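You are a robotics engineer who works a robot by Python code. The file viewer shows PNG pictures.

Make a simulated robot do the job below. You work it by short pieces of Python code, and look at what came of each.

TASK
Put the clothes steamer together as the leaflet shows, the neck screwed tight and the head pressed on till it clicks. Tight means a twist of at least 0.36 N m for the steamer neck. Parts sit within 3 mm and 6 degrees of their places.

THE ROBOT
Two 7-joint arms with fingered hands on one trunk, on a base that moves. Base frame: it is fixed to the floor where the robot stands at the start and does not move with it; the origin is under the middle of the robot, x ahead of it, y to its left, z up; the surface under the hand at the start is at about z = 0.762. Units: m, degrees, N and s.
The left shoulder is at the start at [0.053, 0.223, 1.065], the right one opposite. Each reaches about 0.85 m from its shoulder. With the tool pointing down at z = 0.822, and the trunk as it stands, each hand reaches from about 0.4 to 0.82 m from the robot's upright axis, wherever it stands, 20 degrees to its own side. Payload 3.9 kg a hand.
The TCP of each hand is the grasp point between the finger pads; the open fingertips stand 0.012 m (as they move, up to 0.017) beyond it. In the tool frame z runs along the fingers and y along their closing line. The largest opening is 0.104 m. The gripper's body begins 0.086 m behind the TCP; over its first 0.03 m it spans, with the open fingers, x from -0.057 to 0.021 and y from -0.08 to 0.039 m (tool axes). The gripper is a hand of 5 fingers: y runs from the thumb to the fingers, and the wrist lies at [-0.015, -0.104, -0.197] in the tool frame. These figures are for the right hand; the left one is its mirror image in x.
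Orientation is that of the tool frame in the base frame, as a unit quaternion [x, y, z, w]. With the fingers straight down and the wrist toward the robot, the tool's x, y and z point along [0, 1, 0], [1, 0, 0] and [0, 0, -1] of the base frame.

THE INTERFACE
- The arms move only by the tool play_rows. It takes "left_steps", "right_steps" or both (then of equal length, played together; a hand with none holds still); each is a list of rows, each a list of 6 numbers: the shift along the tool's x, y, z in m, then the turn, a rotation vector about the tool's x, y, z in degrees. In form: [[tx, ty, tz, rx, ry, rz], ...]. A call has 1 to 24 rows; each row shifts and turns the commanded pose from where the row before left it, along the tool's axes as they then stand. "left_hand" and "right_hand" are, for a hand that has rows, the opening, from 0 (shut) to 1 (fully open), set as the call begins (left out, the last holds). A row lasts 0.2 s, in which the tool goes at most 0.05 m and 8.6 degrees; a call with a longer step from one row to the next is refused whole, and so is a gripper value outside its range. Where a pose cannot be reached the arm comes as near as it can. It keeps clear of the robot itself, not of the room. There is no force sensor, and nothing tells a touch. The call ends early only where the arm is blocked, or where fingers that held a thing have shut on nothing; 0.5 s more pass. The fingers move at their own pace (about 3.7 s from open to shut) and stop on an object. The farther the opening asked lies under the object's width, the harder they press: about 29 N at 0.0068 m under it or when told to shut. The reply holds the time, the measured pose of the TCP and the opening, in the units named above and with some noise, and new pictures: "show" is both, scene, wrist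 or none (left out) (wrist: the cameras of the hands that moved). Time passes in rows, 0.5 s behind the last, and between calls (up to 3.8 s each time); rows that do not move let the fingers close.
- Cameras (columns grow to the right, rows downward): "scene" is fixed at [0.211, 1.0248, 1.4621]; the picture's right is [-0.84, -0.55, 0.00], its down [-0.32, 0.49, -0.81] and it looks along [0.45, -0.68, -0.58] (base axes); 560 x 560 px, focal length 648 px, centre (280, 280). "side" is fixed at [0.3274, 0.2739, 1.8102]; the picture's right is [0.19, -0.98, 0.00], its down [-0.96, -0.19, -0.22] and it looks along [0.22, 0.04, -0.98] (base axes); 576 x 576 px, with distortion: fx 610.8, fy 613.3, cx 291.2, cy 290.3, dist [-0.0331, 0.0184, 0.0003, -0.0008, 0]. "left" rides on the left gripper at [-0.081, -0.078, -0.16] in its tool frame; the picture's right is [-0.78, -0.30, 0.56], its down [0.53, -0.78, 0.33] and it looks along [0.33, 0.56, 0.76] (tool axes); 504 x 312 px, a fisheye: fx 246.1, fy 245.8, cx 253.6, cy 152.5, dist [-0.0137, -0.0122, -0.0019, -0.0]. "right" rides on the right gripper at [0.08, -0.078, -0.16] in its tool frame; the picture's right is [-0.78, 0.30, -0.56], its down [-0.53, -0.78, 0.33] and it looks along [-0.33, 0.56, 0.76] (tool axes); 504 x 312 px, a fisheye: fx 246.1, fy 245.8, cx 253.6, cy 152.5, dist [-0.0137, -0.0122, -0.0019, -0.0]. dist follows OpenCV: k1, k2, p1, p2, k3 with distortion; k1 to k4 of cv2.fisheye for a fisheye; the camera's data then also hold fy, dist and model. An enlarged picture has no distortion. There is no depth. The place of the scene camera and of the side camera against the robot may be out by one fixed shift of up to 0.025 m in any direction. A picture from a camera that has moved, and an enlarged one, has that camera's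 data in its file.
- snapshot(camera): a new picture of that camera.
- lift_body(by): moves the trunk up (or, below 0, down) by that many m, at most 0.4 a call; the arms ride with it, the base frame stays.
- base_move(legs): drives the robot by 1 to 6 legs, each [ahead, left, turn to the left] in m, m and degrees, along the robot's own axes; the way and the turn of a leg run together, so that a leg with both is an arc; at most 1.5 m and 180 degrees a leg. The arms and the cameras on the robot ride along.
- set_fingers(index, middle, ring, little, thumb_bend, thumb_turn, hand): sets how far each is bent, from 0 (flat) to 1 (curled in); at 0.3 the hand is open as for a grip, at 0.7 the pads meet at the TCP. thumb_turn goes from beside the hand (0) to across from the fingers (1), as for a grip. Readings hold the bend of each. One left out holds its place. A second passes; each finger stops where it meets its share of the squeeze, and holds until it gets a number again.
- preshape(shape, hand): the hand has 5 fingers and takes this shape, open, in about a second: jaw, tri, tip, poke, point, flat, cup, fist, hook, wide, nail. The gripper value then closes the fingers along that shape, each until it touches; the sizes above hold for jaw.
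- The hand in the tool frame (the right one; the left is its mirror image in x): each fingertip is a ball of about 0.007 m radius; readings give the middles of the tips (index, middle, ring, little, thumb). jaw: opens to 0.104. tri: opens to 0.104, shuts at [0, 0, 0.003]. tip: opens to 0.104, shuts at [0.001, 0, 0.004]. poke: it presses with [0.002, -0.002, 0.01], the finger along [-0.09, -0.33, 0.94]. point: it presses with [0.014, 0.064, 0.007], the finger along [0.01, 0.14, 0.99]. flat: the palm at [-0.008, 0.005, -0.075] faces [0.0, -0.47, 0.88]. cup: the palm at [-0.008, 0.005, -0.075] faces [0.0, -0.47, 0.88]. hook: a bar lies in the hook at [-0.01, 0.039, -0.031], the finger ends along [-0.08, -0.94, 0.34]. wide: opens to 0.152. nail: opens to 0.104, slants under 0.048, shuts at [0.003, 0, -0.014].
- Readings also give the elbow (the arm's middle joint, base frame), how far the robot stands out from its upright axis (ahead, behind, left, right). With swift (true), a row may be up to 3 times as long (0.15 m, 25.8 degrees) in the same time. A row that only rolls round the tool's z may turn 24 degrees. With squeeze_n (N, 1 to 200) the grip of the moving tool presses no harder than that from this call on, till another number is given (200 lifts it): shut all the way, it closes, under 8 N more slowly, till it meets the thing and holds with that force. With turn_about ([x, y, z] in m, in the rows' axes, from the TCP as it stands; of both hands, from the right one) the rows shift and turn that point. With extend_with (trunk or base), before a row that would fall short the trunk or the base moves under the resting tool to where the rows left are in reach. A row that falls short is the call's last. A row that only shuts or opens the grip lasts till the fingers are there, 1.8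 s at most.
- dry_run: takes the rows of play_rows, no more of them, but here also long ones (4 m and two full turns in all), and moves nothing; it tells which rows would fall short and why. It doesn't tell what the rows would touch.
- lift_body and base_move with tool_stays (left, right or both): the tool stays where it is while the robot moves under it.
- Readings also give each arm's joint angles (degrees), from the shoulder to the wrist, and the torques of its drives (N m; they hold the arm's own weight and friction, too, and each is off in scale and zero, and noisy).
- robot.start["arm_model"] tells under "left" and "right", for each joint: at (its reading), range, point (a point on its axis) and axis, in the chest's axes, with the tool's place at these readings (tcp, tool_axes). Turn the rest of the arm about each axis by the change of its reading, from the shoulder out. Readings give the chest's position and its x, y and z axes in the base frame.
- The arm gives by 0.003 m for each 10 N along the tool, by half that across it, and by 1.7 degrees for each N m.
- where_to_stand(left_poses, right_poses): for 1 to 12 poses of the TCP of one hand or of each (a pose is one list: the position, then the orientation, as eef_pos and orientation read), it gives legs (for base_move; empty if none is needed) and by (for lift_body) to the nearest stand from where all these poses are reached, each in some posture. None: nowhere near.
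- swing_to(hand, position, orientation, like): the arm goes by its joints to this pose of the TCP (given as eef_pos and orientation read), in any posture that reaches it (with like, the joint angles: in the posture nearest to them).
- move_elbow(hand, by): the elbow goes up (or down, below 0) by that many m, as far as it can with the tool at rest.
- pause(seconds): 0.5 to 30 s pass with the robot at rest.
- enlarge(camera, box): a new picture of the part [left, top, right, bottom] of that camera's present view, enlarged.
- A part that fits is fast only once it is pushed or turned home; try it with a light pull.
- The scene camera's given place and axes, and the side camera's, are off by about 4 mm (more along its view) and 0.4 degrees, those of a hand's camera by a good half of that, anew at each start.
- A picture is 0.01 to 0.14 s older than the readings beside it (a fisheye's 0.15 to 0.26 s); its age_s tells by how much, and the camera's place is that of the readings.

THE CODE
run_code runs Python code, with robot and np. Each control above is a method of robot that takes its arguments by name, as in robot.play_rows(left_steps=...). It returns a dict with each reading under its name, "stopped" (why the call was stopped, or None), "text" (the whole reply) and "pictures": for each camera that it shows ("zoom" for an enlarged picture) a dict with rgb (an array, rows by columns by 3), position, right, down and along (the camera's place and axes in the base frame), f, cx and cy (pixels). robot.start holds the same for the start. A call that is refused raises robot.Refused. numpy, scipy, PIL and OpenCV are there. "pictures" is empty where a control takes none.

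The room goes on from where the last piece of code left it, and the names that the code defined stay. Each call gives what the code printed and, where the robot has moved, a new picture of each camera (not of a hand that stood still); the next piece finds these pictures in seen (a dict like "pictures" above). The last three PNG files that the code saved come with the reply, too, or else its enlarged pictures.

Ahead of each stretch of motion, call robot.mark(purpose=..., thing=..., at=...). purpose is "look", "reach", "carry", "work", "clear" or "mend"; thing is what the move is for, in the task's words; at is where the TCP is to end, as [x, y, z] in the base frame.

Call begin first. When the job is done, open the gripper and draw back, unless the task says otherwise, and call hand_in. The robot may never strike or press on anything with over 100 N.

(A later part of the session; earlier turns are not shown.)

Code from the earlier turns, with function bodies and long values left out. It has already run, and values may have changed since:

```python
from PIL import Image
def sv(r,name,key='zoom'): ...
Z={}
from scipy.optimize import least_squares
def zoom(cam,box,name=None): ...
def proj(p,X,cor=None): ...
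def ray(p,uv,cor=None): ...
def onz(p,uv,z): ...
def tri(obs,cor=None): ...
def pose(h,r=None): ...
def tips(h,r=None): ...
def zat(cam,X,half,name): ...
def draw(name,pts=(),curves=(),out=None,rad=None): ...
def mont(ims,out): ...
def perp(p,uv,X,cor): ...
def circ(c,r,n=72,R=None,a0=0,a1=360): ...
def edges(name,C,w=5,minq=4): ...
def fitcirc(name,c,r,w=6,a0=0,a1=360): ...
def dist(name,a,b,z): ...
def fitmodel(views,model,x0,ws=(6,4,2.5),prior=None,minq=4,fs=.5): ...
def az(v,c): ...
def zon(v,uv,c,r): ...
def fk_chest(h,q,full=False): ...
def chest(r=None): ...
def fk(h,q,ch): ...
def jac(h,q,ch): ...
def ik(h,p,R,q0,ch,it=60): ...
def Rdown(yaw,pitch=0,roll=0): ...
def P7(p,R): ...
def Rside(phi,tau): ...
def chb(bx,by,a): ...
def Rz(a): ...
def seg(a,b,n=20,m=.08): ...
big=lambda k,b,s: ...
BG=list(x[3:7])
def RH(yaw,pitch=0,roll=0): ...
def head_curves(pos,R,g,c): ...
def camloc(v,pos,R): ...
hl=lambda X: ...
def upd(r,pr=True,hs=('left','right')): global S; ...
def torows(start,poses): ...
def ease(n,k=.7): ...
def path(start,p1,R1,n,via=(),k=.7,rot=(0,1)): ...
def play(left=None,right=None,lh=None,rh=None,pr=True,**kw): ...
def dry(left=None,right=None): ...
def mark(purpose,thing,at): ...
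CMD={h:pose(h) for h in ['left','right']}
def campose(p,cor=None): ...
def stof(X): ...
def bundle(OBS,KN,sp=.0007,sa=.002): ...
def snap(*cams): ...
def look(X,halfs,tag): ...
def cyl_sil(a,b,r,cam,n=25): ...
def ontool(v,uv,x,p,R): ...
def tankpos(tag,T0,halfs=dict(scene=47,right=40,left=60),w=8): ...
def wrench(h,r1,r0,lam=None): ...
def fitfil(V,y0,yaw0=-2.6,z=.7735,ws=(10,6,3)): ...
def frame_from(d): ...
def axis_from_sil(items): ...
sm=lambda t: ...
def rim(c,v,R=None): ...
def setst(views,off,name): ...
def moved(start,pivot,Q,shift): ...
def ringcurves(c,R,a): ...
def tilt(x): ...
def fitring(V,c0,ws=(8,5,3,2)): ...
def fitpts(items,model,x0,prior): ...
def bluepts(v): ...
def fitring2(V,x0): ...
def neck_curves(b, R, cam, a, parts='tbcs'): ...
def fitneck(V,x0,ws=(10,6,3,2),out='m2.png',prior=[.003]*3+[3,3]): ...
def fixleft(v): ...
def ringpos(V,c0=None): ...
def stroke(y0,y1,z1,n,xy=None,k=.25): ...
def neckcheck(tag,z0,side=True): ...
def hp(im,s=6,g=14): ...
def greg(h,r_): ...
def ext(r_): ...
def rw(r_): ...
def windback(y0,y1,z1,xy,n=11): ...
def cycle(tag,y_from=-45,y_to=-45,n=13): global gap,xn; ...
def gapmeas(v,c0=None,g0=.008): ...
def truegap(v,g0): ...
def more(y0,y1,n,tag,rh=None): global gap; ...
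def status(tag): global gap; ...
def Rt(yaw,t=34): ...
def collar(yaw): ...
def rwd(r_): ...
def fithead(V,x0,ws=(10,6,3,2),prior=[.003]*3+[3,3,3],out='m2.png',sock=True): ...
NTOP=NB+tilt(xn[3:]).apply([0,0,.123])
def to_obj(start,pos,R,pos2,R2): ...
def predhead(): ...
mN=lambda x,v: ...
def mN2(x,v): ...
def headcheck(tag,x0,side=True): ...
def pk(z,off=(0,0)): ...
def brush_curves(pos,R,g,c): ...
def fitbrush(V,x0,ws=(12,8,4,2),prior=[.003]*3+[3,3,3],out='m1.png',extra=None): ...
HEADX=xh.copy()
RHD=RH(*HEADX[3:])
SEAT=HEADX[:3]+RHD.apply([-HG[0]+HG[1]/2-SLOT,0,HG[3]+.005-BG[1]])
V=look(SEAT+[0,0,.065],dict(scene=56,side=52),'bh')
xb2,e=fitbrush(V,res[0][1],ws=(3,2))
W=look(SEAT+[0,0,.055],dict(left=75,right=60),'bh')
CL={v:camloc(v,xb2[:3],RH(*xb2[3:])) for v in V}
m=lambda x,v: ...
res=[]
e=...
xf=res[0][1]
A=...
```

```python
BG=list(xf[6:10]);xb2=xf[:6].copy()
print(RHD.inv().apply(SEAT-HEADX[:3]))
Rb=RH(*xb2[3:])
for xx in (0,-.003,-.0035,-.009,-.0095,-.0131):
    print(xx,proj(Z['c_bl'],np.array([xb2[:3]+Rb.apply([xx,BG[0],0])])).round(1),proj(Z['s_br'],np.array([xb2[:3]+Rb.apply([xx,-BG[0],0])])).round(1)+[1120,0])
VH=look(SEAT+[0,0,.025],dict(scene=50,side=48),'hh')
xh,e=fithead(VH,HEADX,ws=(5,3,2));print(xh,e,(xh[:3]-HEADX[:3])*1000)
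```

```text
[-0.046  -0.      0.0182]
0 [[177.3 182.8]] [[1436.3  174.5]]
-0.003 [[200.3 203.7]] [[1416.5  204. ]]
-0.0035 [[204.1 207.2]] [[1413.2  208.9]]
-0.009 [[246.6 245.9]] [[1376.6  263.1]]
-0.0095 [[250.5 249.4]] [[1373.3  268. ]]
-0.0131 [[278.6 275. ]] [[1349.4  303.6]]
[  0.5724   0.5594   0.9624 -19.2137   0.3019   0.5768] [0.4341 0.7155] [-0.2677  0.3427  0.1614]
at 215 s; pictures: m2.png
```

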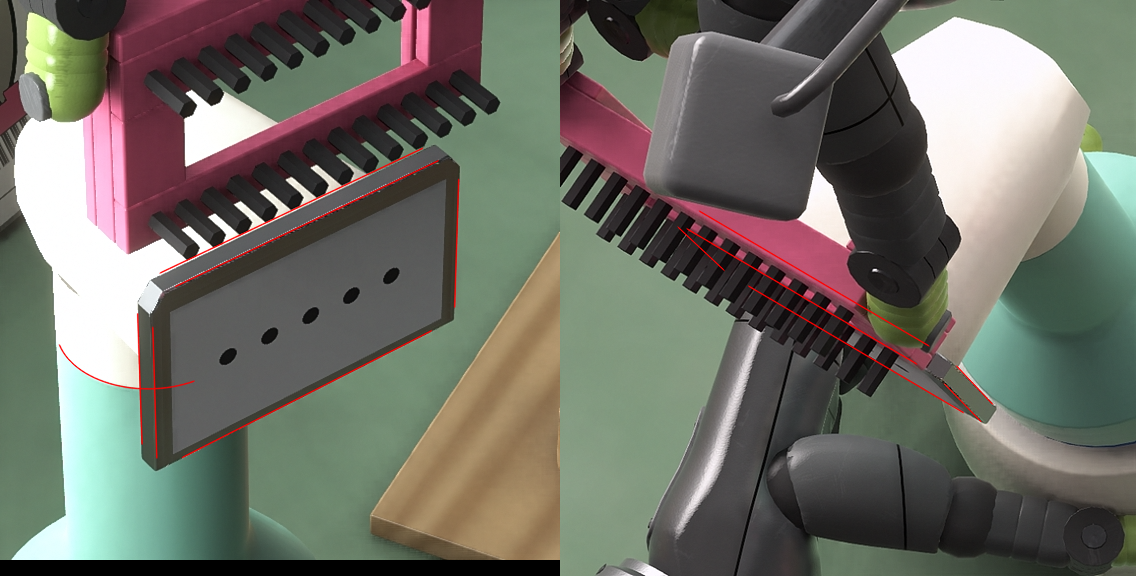

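```python
def plate_pts(x):
    p=x[:3];R=RH(*x[3:6]);t,hl,ch,h=x[6:10]
    f=lambda a,b,c:p+R.apply([a,b,c])
    return [('c_bl',f(t,hl-ch,0),(333,336)),('c_bl',f(-t,hl-ch,0),(364,363)),('c_bl',f(t,hl,-ch),(303,392)),('c_bl',f(-t,hl,-ch),(335,421)),
    ('c_br',f(t,-hl+ch,0),(192,391)),('c_br',f(-t,-hl+ch,0),(226,418)),('c_br',f(-t,-hl,-ch),(254,442)),
    ('s_br',f(t,-hl+ch,0),(268,252)),('s_br',f(t,-hl,-ch),(303,281)),('s_br',f(-t,-hl,-ch),(274,324)),('s_br',f(-t,-hl+ch,0),(238,296)),('s_br',f(t,-hl,-h),(425,402)),('s_br',f(-t,-hl,-h),(400,441)),
    ('c_hh',f(-t,hl,-h),(157,470)),('c_hh',f(-t,-hl,-h),(454,319))]
x0=np.r_[HEADX[:3]+RHD.apply([-.0526,0,.0635]),HEADX[3:],.0024,.0368,.003,.0433]
s=least_squares(lambda x:np.concatenate([(proj(Z[v],p[None])[0]-u)*(2 if v=='c_hh' else 1) for v,p,u in plate_pts(x)]),x0,x_scale='jac')
print(s.x,(s.x-x0)[:3]*1000,s.fun.round(1))
PL=s.x.copy();RP=RH(*PL[3:6])
print('slot mouth in plate frame mm',RP.inv().apply(xb2[:3]+Rb.apply([-.006,0,0])-PL[:3])*1000)
```

```text
[  0.5227   0.5761   1.0259 -19.4927  -0.2724   0.1755   0.0022   0.0369   0.0031   0.0433] [-0.1005  0.2005  0.1858] [ 1.4  2.2  3.9  5.9 -2.1 -5.3 -0.8 -3.5 -3.9  1.3 -3.3  2.2 -1.  -5.6 -2.8  2.9  2.3  1.7  3.   0.7 -1.3  1.   0.8  0.6 -1.2  1.8 -3.1  1.1  1.
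 -1.8]
slot mouth in plate frame mm [ 2.6231  1.6165 15.5948]
at 215 s; pictures: none, as the robot has not moved
```

```python
def mouth(x):return RP.inv().apply(x[:3]+RH(*x[3:]).apply([-.006,0,0])-PL[:3])*1000
def bcheck(x0,tag):
    V=look(x0[:3]+[0,0,.012],dict(scene=50,side=48),tag)
    res=[]
    for d in ([0,0,0],[.001,0,0],[-.001,0,0],[0,.001,0],[0,-.001,0],[0,0,.0012],[0,0,-.0012]):
        x1=np.array(x0);x1[:3]+=RP.apply(d)
        x,e=fitbrush(V,x1,ws=(7,4,3,2));res.append((e.sum(),x));print('  ',mouth(x).round(1),x[3:].round(1),e.round(2))
    res.sort(key=lambda a:a[0]);x,e=fitbrush(V,res[0][1],ws=(3,2))
    print('mouth',mouth(x).round(1),'ang',(x[3:]-PL[3:6]).round(1),e);return x
RT=RH(-19.4,-.1,.3)
tp=PL[:3]+RP.apply([.006,0,.0025])
t=to_obj(CMD['right'],xb2[:3],Rb,tp,RT)
r=play(right=path(CMD['right'],t[0],t[1],4))
xb3=bcheck(np.r_[tp,-19.4,-.1,.3],'b3');print(rw(r))
A=look(PL[:3]+RP.apply([0,.038,0]),dict(scene=20),'bl')+look(PL[:3]+RP.apply([0,-.038,0]),dict(scene=20,side=16),'br')
mont([Z[w]['rgb'] for w in A],'m3.png')
```

```text
right t 216.1 [0.523  0.5786 1.0704] err mm [ 1.7 -2.9  2.3] deg [-0.06  0.22 -0.17] gap 0.0904 bend [0.36, 1.0, 1.0, 1.0, 0.37, 0.99] 
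   q [109.1, 17.0, -73.5, 70.7, 109.5, -70.8, 13.4] tq [18.35, 0.74, 7.53, 0.19, 0.16, 0.99, -0.02]
   [-0.1  0.8  1.8] [-19.3  -0.3   0.4] [0.29 0.58]
   [ 1.8 -0.6  3.2] [-19.5  -2.5  -1.4] [0.32 0.73]
   [-0.1  0.8  1.8] [-19.3  -0.3   0.4] [0.26 0.53]
   [-0.1  0.8  1.8] [-19.3  -0.2   0.4] [0.26 0.53]
   [-0.7 -1.1  1.8] [-19.3   0.4   0.5] [0.22 0.67]
   [0.  0.7 3.9] [-19.4  -0.6   0.1] [0.26 0.57]
   [-0.1  0.8  1.8] [-19.3  -0.3   0.4] [0.28 0.53]
mouth [-0.1  0.8  1.8] ang [0.2 0.  0.2] [0.2747 0.5368]
[-0.33 -0.28  0.11  0.1  -0.08 -0.15]
at 216 s; pictures: scene, right, side, m1.png, m3.png
```

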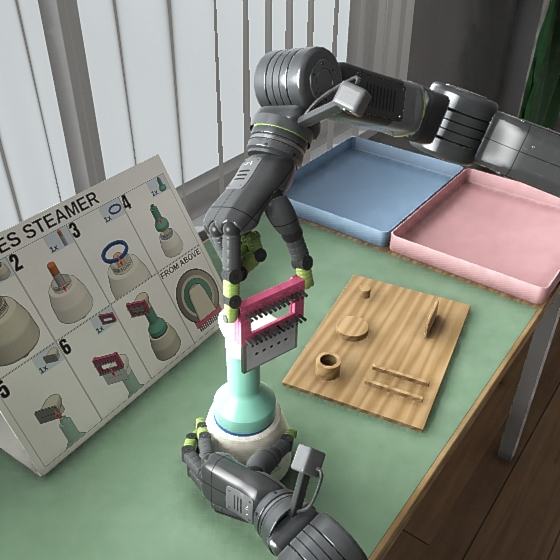

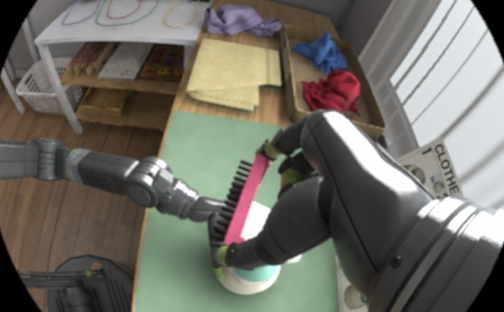

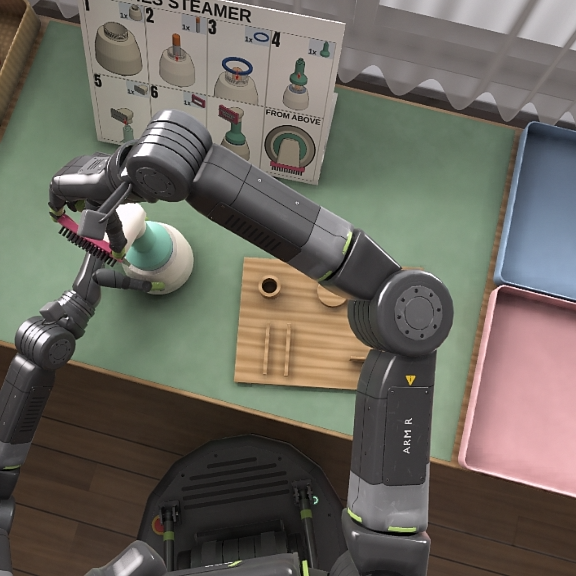

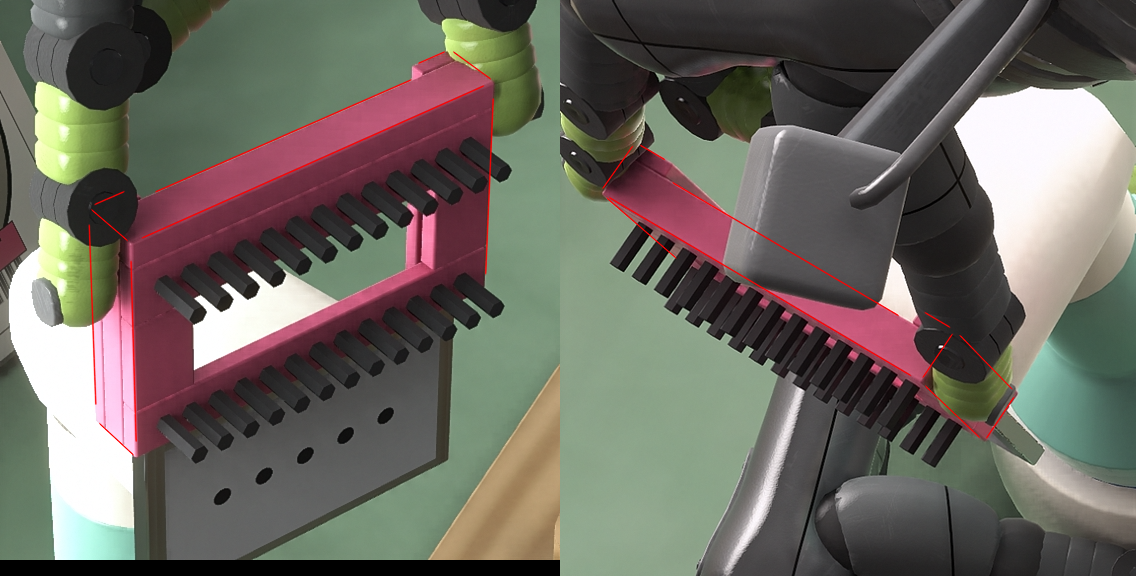

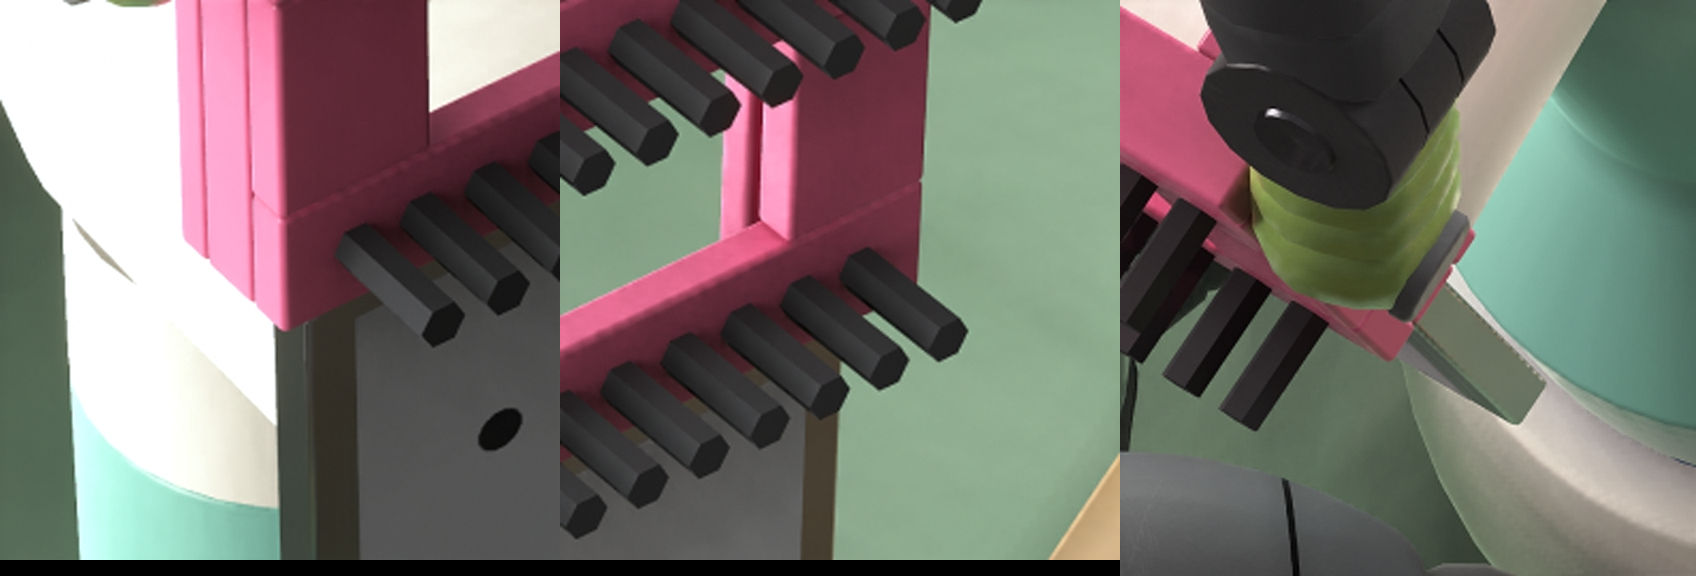

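```python
d=RP.apply([0,-.0006,-.010])
r=play(right=path(CMD['right'],CMD['right'][0]+d,CMD['right'][1],4,via=[CMD['right'][0]+RP.apply([0,-.0006,-.001])]))
x0=xb3.copy();x0[:3]+=d
xb4=bcheck(x0,'b4');print(rw(r))
```

```text
right t 217.3 [0.5233 0.5795 1.0603] err mm [ 2.1 -1.5  2.2] deg [-0.06  0.22 -0.17] gap 0.0904 bend [0.36, 1.0, 1.0, 1.0, 0.37, 0.98] 
   q [108.0, 17.6, -73.7, 71.9, 108.8, -70.0, 13.5] tq [18.21, 0.59, 7.28, 0.12, 0.29, 0.99, -0.05]
   [-0.6  0.3 -7.9] [-19.3   0.1   0.5] [0.33 0.85]
   [ 0.3 -0.5 -9.1] [-19.5   0.6   0.4] [0.27 0.52]
   [-0.6  0.3 -7.9] [-19.3   0.1   0.4] [0.31 0.81]
   [-0.7  0.4 -7.9] [-19.3   0.2   0.5] [0.34 0.79]
   [ 0.3 -0.5 -9.1] [-19.5   0.6   0.4] [0.26 0.54]
   [-0.9  0.5 -7.9] [-19.3   0.4   0.6] [0.32 0.84]
   [ 0.3 -0.5 -9.1] [-19.5   0.6   0.4] [0.27 0.55]
mouth [ 0.3 -0.5 -9.1] ang [0.  0.8 0.2] [0.2627 0.5572]
[-0.05  0.05 -0.33  0.13  0.05  0.  ]
at 217 s; pictures: scene, right, side, m1.png
```

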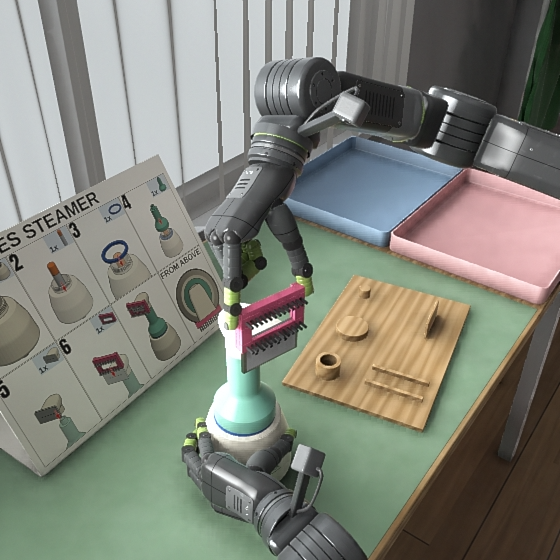

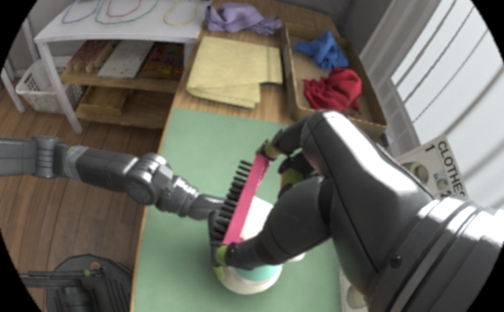

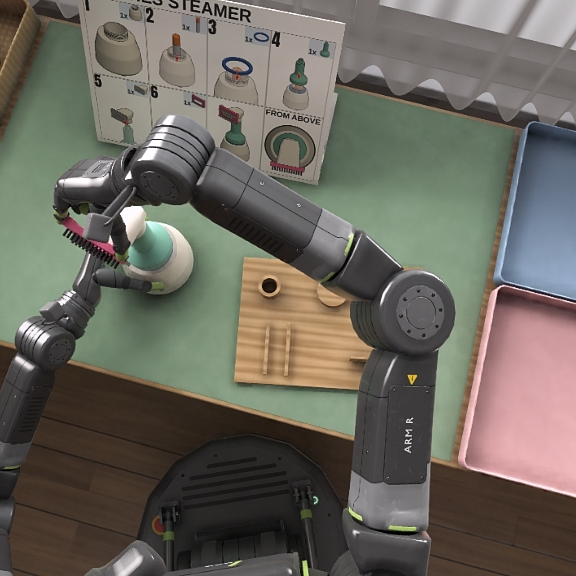

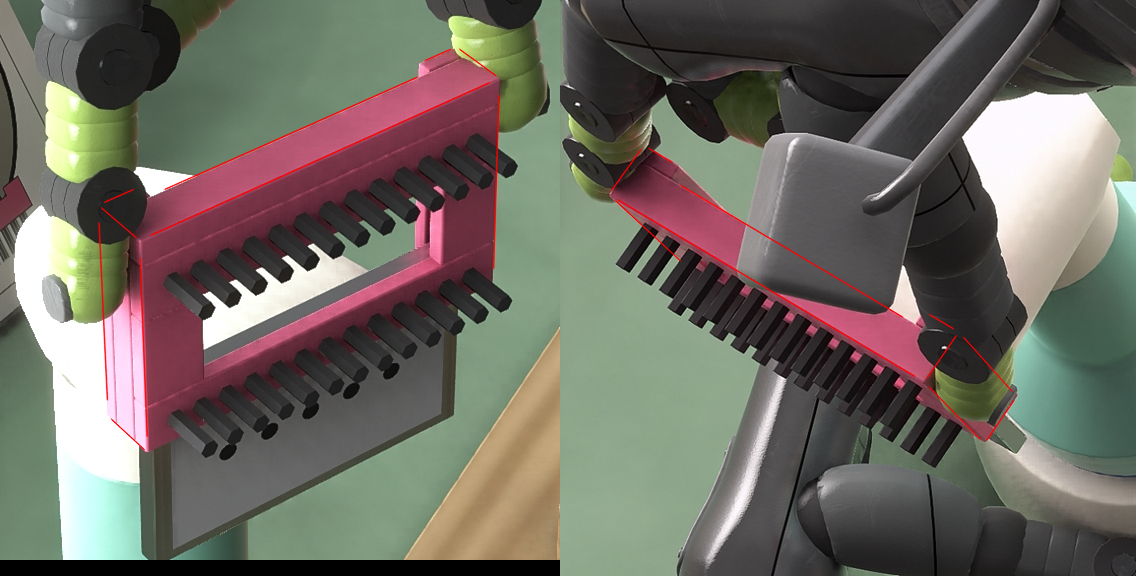

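```python
d=RP.apply([0,0,-.037])
r=play(right=path(CMD['right'],CMD['right'][0]+d,CMD['right'][1],8))
x0=xb4.copy();x0[:3]+=d+[0,0,.001]
xb5=bcheck(x0,'b5');print(rw(r))
A=look(PL[:3]+RP.apply([0,0,-.03]),dict(left=75),'b5');Image.fromarray(Z[A[0]]['rgb']).save('m2.png')
```

```text
right t 219.2 [0.5219 0.5783 1.0261] err mm [ 0.5 -2.7  5. ] deg [ 0.03  0.09 -0.2 ] gap 0.0903 bend [0.36, 1.0, 1.0, 1.0, 0.38, 0.98] 
   q [104.3, 18.8, -74.4, 75.2, 106.4, -67.1, 13.6] tq [17.52, 0.21, 7.18, 0.28, 0.24, 0.73, 0.01]
   [ -0.2  -0.1 -44. ] [-19.8  -0.3   0. ] [0.3  0.74]
   [ -0.2  -0.2 -44. ] [-19.8  -0.3   0.1] [0.4  0.77]
   [ -0.2  -0.1 -44. ] [-19.8  -0.3   0.1] [0.29 0.74]
   [ -0.2  -0.1 -44. ] [-19.8  -0.3   0. ] [0.28 0.73]
   [ -0.2  -0.1 -44. ] [-19.8  -0.3   0.1] [0.36 0.73]
   [ -0.2  -0.1 -44. ] [-19.8  -0.3   0. ] [0.27 0.75]
   [ -0.2  -0.2 -44. ] [-19.8  -0.3   0. ] [0.32 0.74]
mouth [ -0.2  -0.1 -44. ] ang [-0.3  0.  -0.1] [0.3582 0.7195]
[-0.38 -0.25 -1.35  0.05  0.08 -0.07]
at 219 s; pictures: scene, right, side, m1.png, m2.png
```

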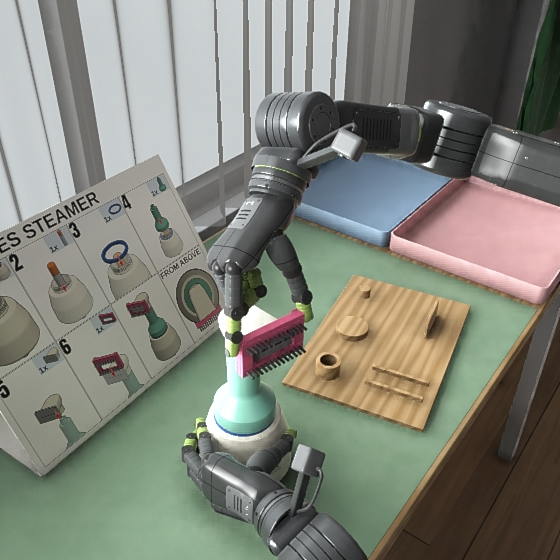

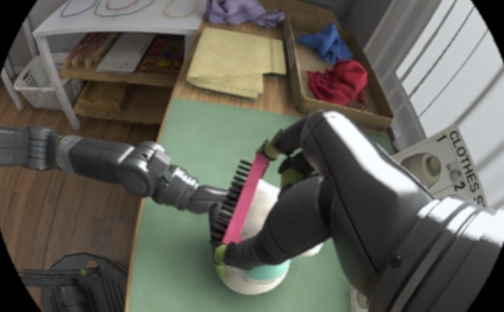

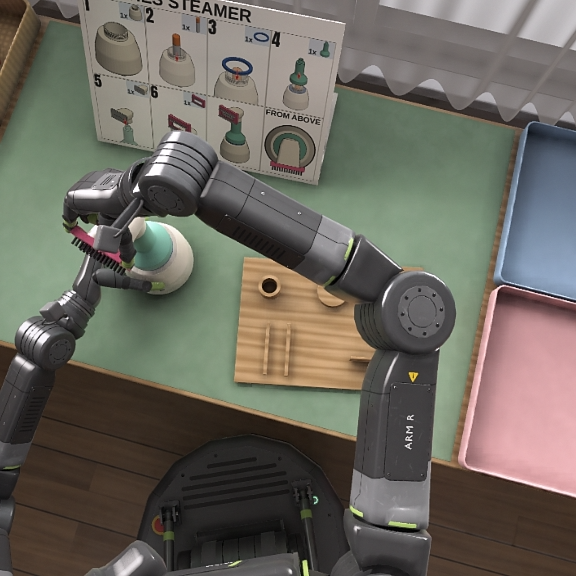

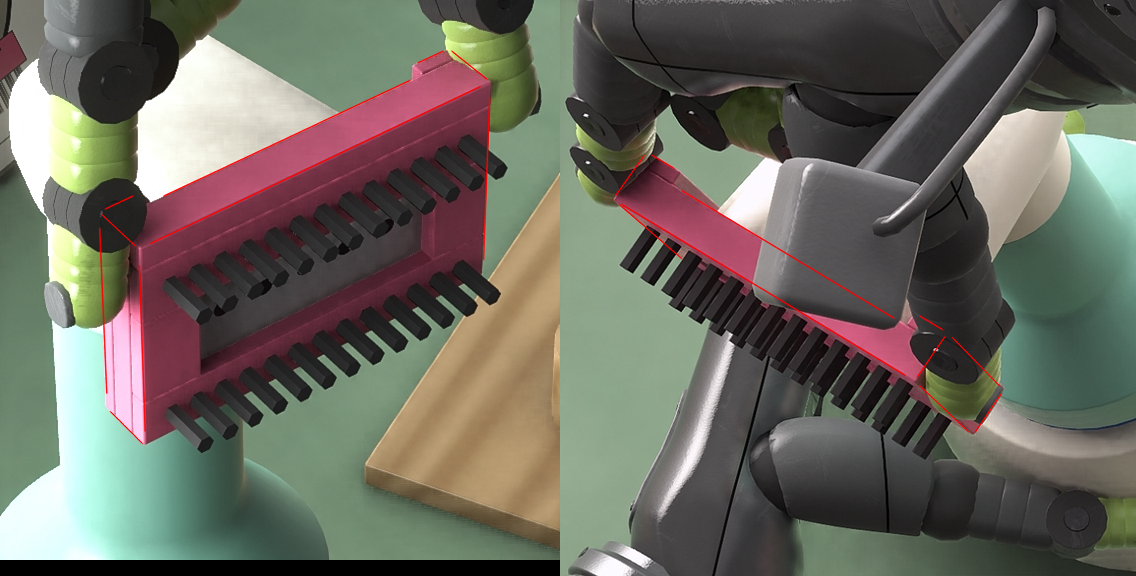

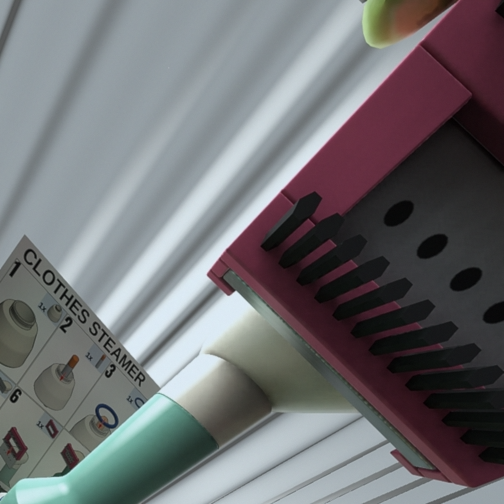

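```python
mark('work','brush',CMD['right'][0]-[0,0,.002])
d=RP.apply([0,0,-.005])
r=play(right=path(CMD['right'],CMD['right'][0]+d,CMD['right'][1],3))
x0=xb5.copy();x0[2]-=.001
xb6=bcheck(x0,'b6');print(rw(r))
A=look(PL[:3]+RP.apply([0,0,-.03]),dict(left=75),'b6');mont([Z['l_b5']['rgb'],Z[A[0]]['rgb']],'m2.png')
```

```text
right t 220.1 [0.5213 0.5784 1.0239] err mm [-0.1 -2.6  7.8] deg [ 0.27  0.17 -0.24] gap 0.0903 bend [0.36, 1.0, 1.0, 1.0, 0.38, 0.98] 
   q [103.8, 19.0, -74.4, 75.4, 106.2, -66.6, 13.5] tq [13.87, 0.67, 3.67, 0.8, -0.7, -0.37, -0.29]
   [ -0.6   0.1 -44.8] [-20.   -1.1  -0.3] [0.3  0.73]
   [  0.9  -0.2 -45.2] [-19.2  -2.1  -0.5] [0.38 0.82]
   [ -0.6   0.1 -44.8] [-20.   -1.1  -0.3] [0.3  0.76]
   [ -0.6   0.1 -44.8] [-20.   -1.1  -0.3] [0.3  0.74]
   [ -0.6   0.1 -44.8] [-20.   -1.1  -0.3] [0.31 0.73]
   [ -0.6   0.1 -44.8] [-20.   -1.1  -0.3] [0.29 0.74]
   [ -0.6   0.1 -44.8] [-20.   -1.1  -0.3] [0.29 0.73]
mouth [ -0.6   0.1 -44.8] ang [-0.5 -0.8 -0.5] [0.2978 0.7241]
[-0.4  -1.39 -9.49  0.07 -0.18 -0.19]
at 220 s; pictures: scene, side, m1.png, m2.png
```

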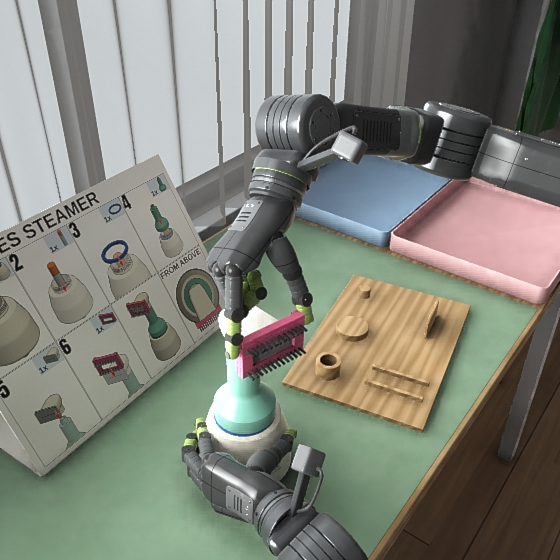

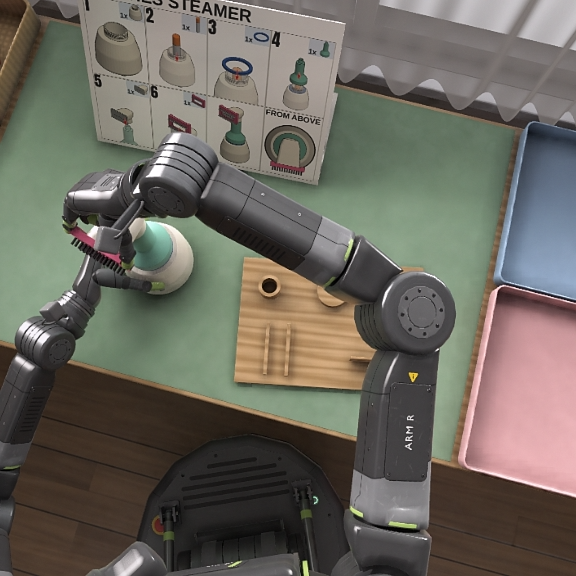

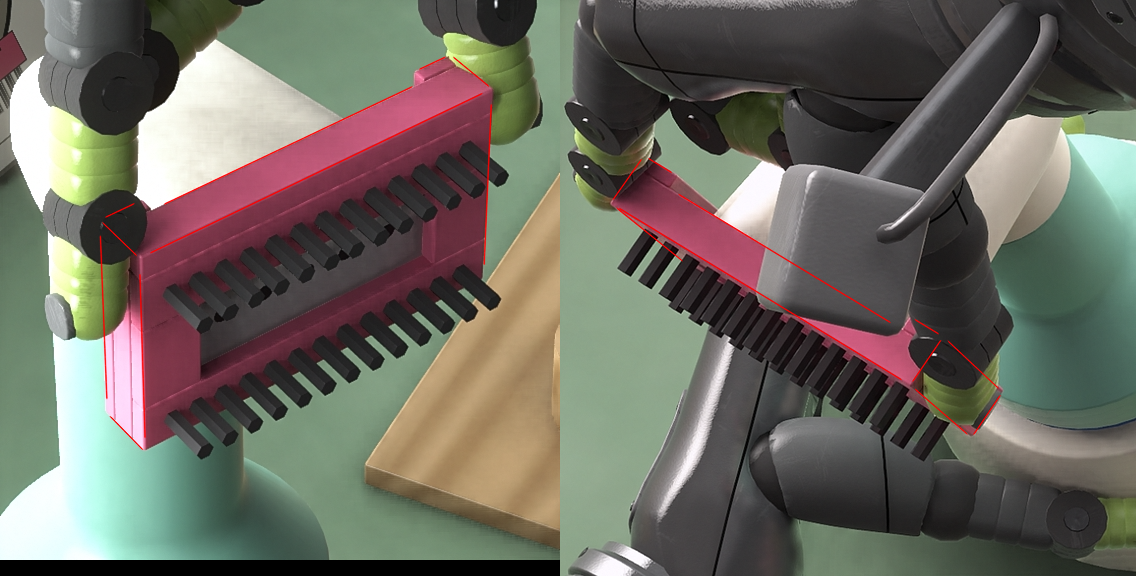

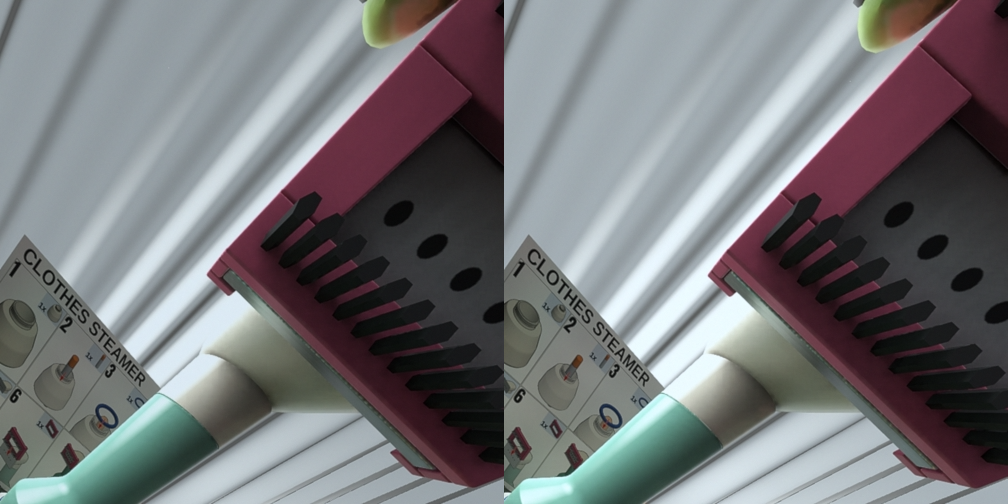

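```python
R3=RH(*xb3[3:])
for z in (0,.009,.010,.032,.033,.044,.045,.0498):
    print(z,proj(Z['c_b3'],np.array([xb3[:3]+R3.apply([-BG[2],BG[0],z])])).round(1))
a=robot.enlarge(camera='scene',box=[20,270,240,470])['pictures']['zoom']['rgb']
b=robot.enlarge(camera='scene',box=[80,285,195,400])['pictures']['zoom']['rgb']
mont([a,b],'m1.png')
```

```text
0 [[136.6 457.9]]
0.009 [[135.6 420.5]]
0.01 [[135.5 416.3]]
0.032 [[132.8 322.2]]
0.033 [[132.6 317.8]]
0.044 [[131.3 269.3]]
0.045 [[131.1 264.8]]
0.0498 [[130.5 243.3]]
at 220 s; pictures: m1.png
```

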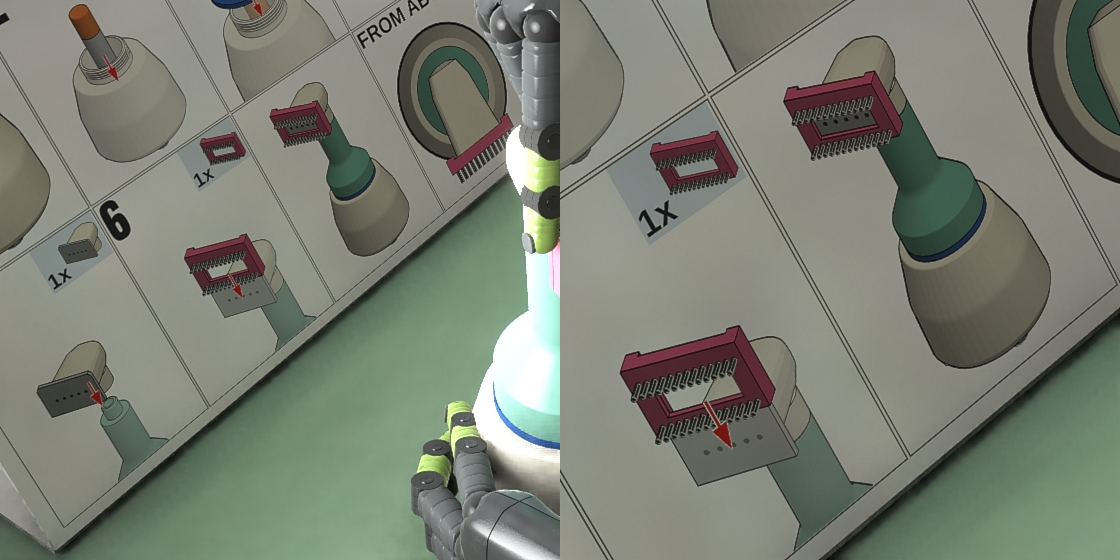

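```python
p0,R0=CMD['right']
end=np.array([.47,.33,1.085])
mark('clear','brush',end)
P=[(p0+[0,0,z],R0) for z in (.003,.006,.008)]
P+=path(P[-1],end,Rz(12)*R0,14,via=[p0+[0,0,.08],p0+[-.01,-.03,.10]],rot=(.3,1))
for p,R in P:print(p.round(3),(p+R.apply([0,-.06,.01])).round(3))
r=play(right=P,rh=1)
xb7=bcheck(xb5,'b7')
A=look(PL[:3]+RP.apply([0,0,-.03]),dict(left=75),'b7');mont([Z['l_b5']['rgb'],Z[A[0]]['rgb']],'m2.png')
```

```text
[0.521 0.581 1.019] [0.498 0.526 1.009]
[0.521 0.581 1.022] [0.498 0.526 1.012]
[0.521 0.581 1.024] [0.498 0.526 1.014]
[0.521 0.581 1.034] [0.498 0.526 1.023]
[0.521 0.579 1.049] [0.497 0.524 1.038]
[0.519 0.573 1.068] [0.496 0.518 1.057]
[0.516 0.558 1.085] [0.492 0.503 1.074]
[0.51  0.534 1.094] [0.488 0.479 1.084]
[0.505 0.507 1.098] [0.483 0.451 1.088]
[0.499 0.478 1.099] [0.478 0.422 1.089]
[0.493 0.45  1.098] [0.474 0.393 1.088]
[0.488 0.422 1.096] [0.47  0.365 1.086]
[0.483 0.396 1.093] [0.466 0.339 1.083]
[0.478 0.373 1.091] [0.463 0.315 1.08 ]
[0.475 0.354 1.088] [0.461 0.296 1.078]
[0.472 0.339 1.086] [0.459 0.281 1.076]
[0.47  0.33  1.085] [0.459 0.271 1.075]
right t 223.9 [0.4715 0.3266 1.0871] err mm [ 1.5 -3.4  2.1] deg [ 0.24  0.24 -0.21] gap 0.0947 bend [0.32, 0.93, 0.95, 0.96, 0.33, 0.97] 
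   q [103.8, 53.8, -60.7, 100.2, 126.8, -86.1, 2.3] tq [13.48, -1.0, 6.47, -0.85, 0.37, 0.64, -0.04]
   [  0.1  -0.2 -44.4] [-19.8  -2.1   0.2] [0.26 0.77]
   [  0.1  -0.2 -44.4] [-19.8  -2.1   0.2] [0.25 0.77]
   [  0.1  -0.2 -44.4] [-19.8  -2.1   0.2] [0.26 0.77]
   [  0.1  -0.2 -44.3] [-19.8  -2.1   0.2] [0.26 0.79]
   [  0.1  -0.2 -44.3] [-19.8  -2.1   0.2] [0.26 0.76]
   [  0.1  -0.2 -44.4] [-19.8  -2.1   0.2] [0.25 0.75]
   [  0.1  -0.2 -44.4] [-19.8  -2.1   0.2] [0.27 0.79]
mouth [  0.2  -0.2 -44.4] ang [-0.3 -1.8 -0. ] [0.2543 0.7678]
at 226 s; pictures: scene, right, side, m1.png, m2.png
```

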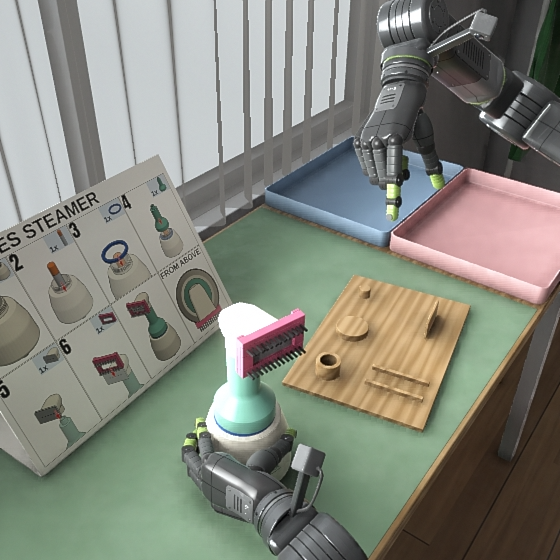

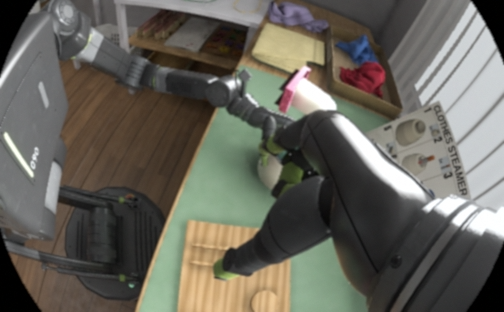

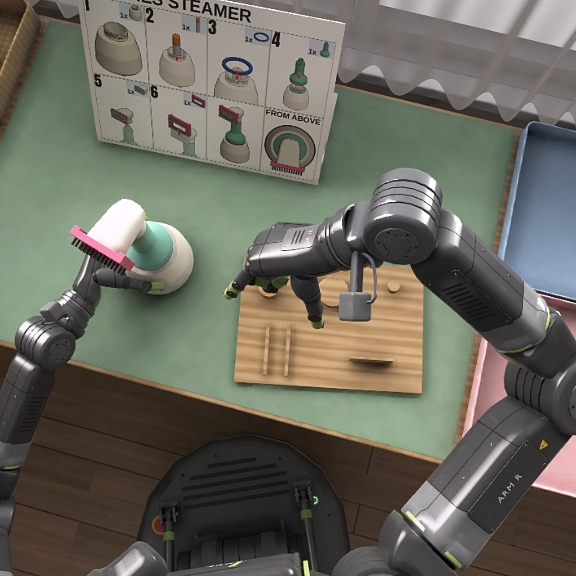

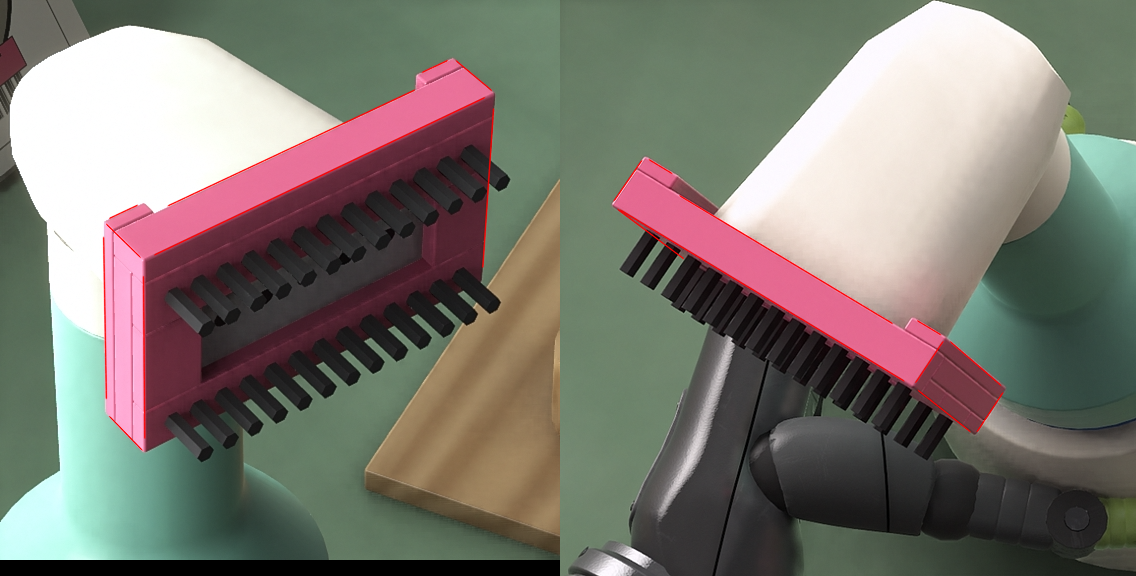

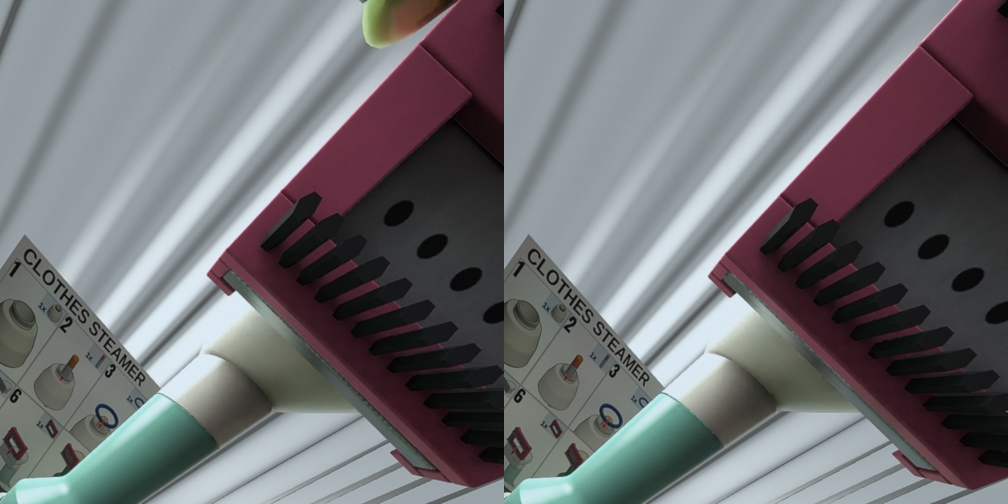

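```python
print([k for k in Z if k.startswith('l_')])
look(NTOP-[0,0,.012],dict(left=36),'fin')
ks=[k for k in Z if k.startswith('l_') and abs(Z[k]['f']-Z['l_fin']['f'])<.03*Z['l_fin']['f']] if 'f' in Z['l_fin'] else None
print(ks)
mont([Z[k]['rgb'] for k in ks[-4:]],'m1.png')
import cv2
def flow(a,b,pts):
    g=lambda k:cv2.cvtColor(Z[k]['rgb'],cv2.COLOR_RGB2GRAY)
    p=np.float32(pts).reshape(-1,1,2);q,st,_=cv2.calcOpticalFlowPyrLK(g(a),g(b),p,None,winSize=(31,31),maxLevel=1)
    return (q-p).reshape(-1,2).round(1).tolist()
pts=[(398,213),(432,245),(466,279),(205,355),(272,410),(162,395),(215,445),(60,478),(25,238)]
for k in('l_b5','l_b6','l_b7'):print(k,flow('l_bh',k,pts))
```

```text
['l_a', 'l_tank', 'l_head', 'l_brush', 'l_neck', 'l_filter', 'l_ring', 'l_th', 'l_ix', 'l_floor', 'l_g3', 'l_f1', 'l_hand', 'l_t1', 'l_f4', 'l_f5', 'l_f6', 'l_f7', 'l_t7', 'l_f8', 'l_f9', 'l_g4', 'l_g6', 'l_g7', 'l_g8', 'l_n3', 'l_n4', 'l_max0', 'l_n5', 'l_max', 'l_n6', 'l_n7', 'l_n8', 'l_n9', 'l_n10', 'l_n11', 'l_n12', 'l_n13', 'l_n140', 'l_n141', 'l_n142', 'l_n150', 'l_n151', 'l_n152', 'l_n17', 'l_n18', 'l_n19', 'l_n21', 'l_n23', 'l_n24', 'l_h5', 'l_h6', 'l_h7', 'l_h8', 'l_h9', 'l_h12', 'l_h13', 'l_h14', 'l_h15', 'l_h16', 'l_bh', 'l_b5', 'l_b6', 'l_b7']
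['l_n4', 'l_n5', 'l_n6', 'l_n7', 'l_n8', 'l_n9', 'l_n10', 'l_n13', 'l_n140', 'l_n141', 'l_n142', 'l_n150', 'l_n151', 'l_n152', 'l_n17', 'l_n18', 'l_n21', 'l_n24', 'l_h7', 'l_h8', 'l_h9', 'l_h12', 'l_h13', 'l_h14', 'l_h15', 'l_h16', 'l_fin']
l_b5 [[-1.399999976158142, 0.4000000059604645], [-0.8999999761581421, 0.30000001192092896], [-0.6000000238418579, 0.30000001192092896], [0.10000000149011612, 0.10000000149011612], [-0.20000000298023224, -0.10000000149011612], [-0.10000000149011612, 0.10000000149011612], [-0.30000001192092896, 0.10000000149011612], [0.10000000149011612, -0.10000000149011612], [-0.0, 0.20000000298023224]]
l_b6 [[-5.199999809265137, 1.5], [-4.300000190734863, 1.100000023841858], [-3.5, 0.699999988079071], [0.4000000059604645, 0.10000000149011612], [-0.4000000059604645, -0.699999988079071], [-0.6000000238418579, 0.20000000298023224], [-1.100000023841858, 0.10000000149011612], [0.5, -0.4000000059604645], [-0.10000000149011612, 0.5]]
l_b7 [[-4.900000095367432, 1.2000000476837158], [-3.700000047683716, 0.8999999761581421], [-2.700000047683716, 0.699999988079071], [0.4000000059604645, -0.5], [0.800000011920929, -0.8999999761581421], [-0.10000000149011612, -0.20000000298023224], [-0.4000000059604645, 0.0], [0.10000000149011612, -0.10000000149011612], [-0.10000000149011612, 0.0]]
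at 228 s; pictures: none, as the robot has not moved
```

```python
ims=[]
for k in ['l_h9','l_h12','l_h13','l_h14','l_h15','l_h16','l_fin']:
    im=Z[k]['rgb'].copy();cv2.putText(im,k,(10,30),0,1,(255,255,0),2);ims.append(im)
Image.fromarray(np.vstack([np.hstack(ims[:4]),np.hstack(ims[4:]+[ims[0]*0])])).save('m4.png')
```

```text
at 228 s; pictures: none, as the robot has not moved
```

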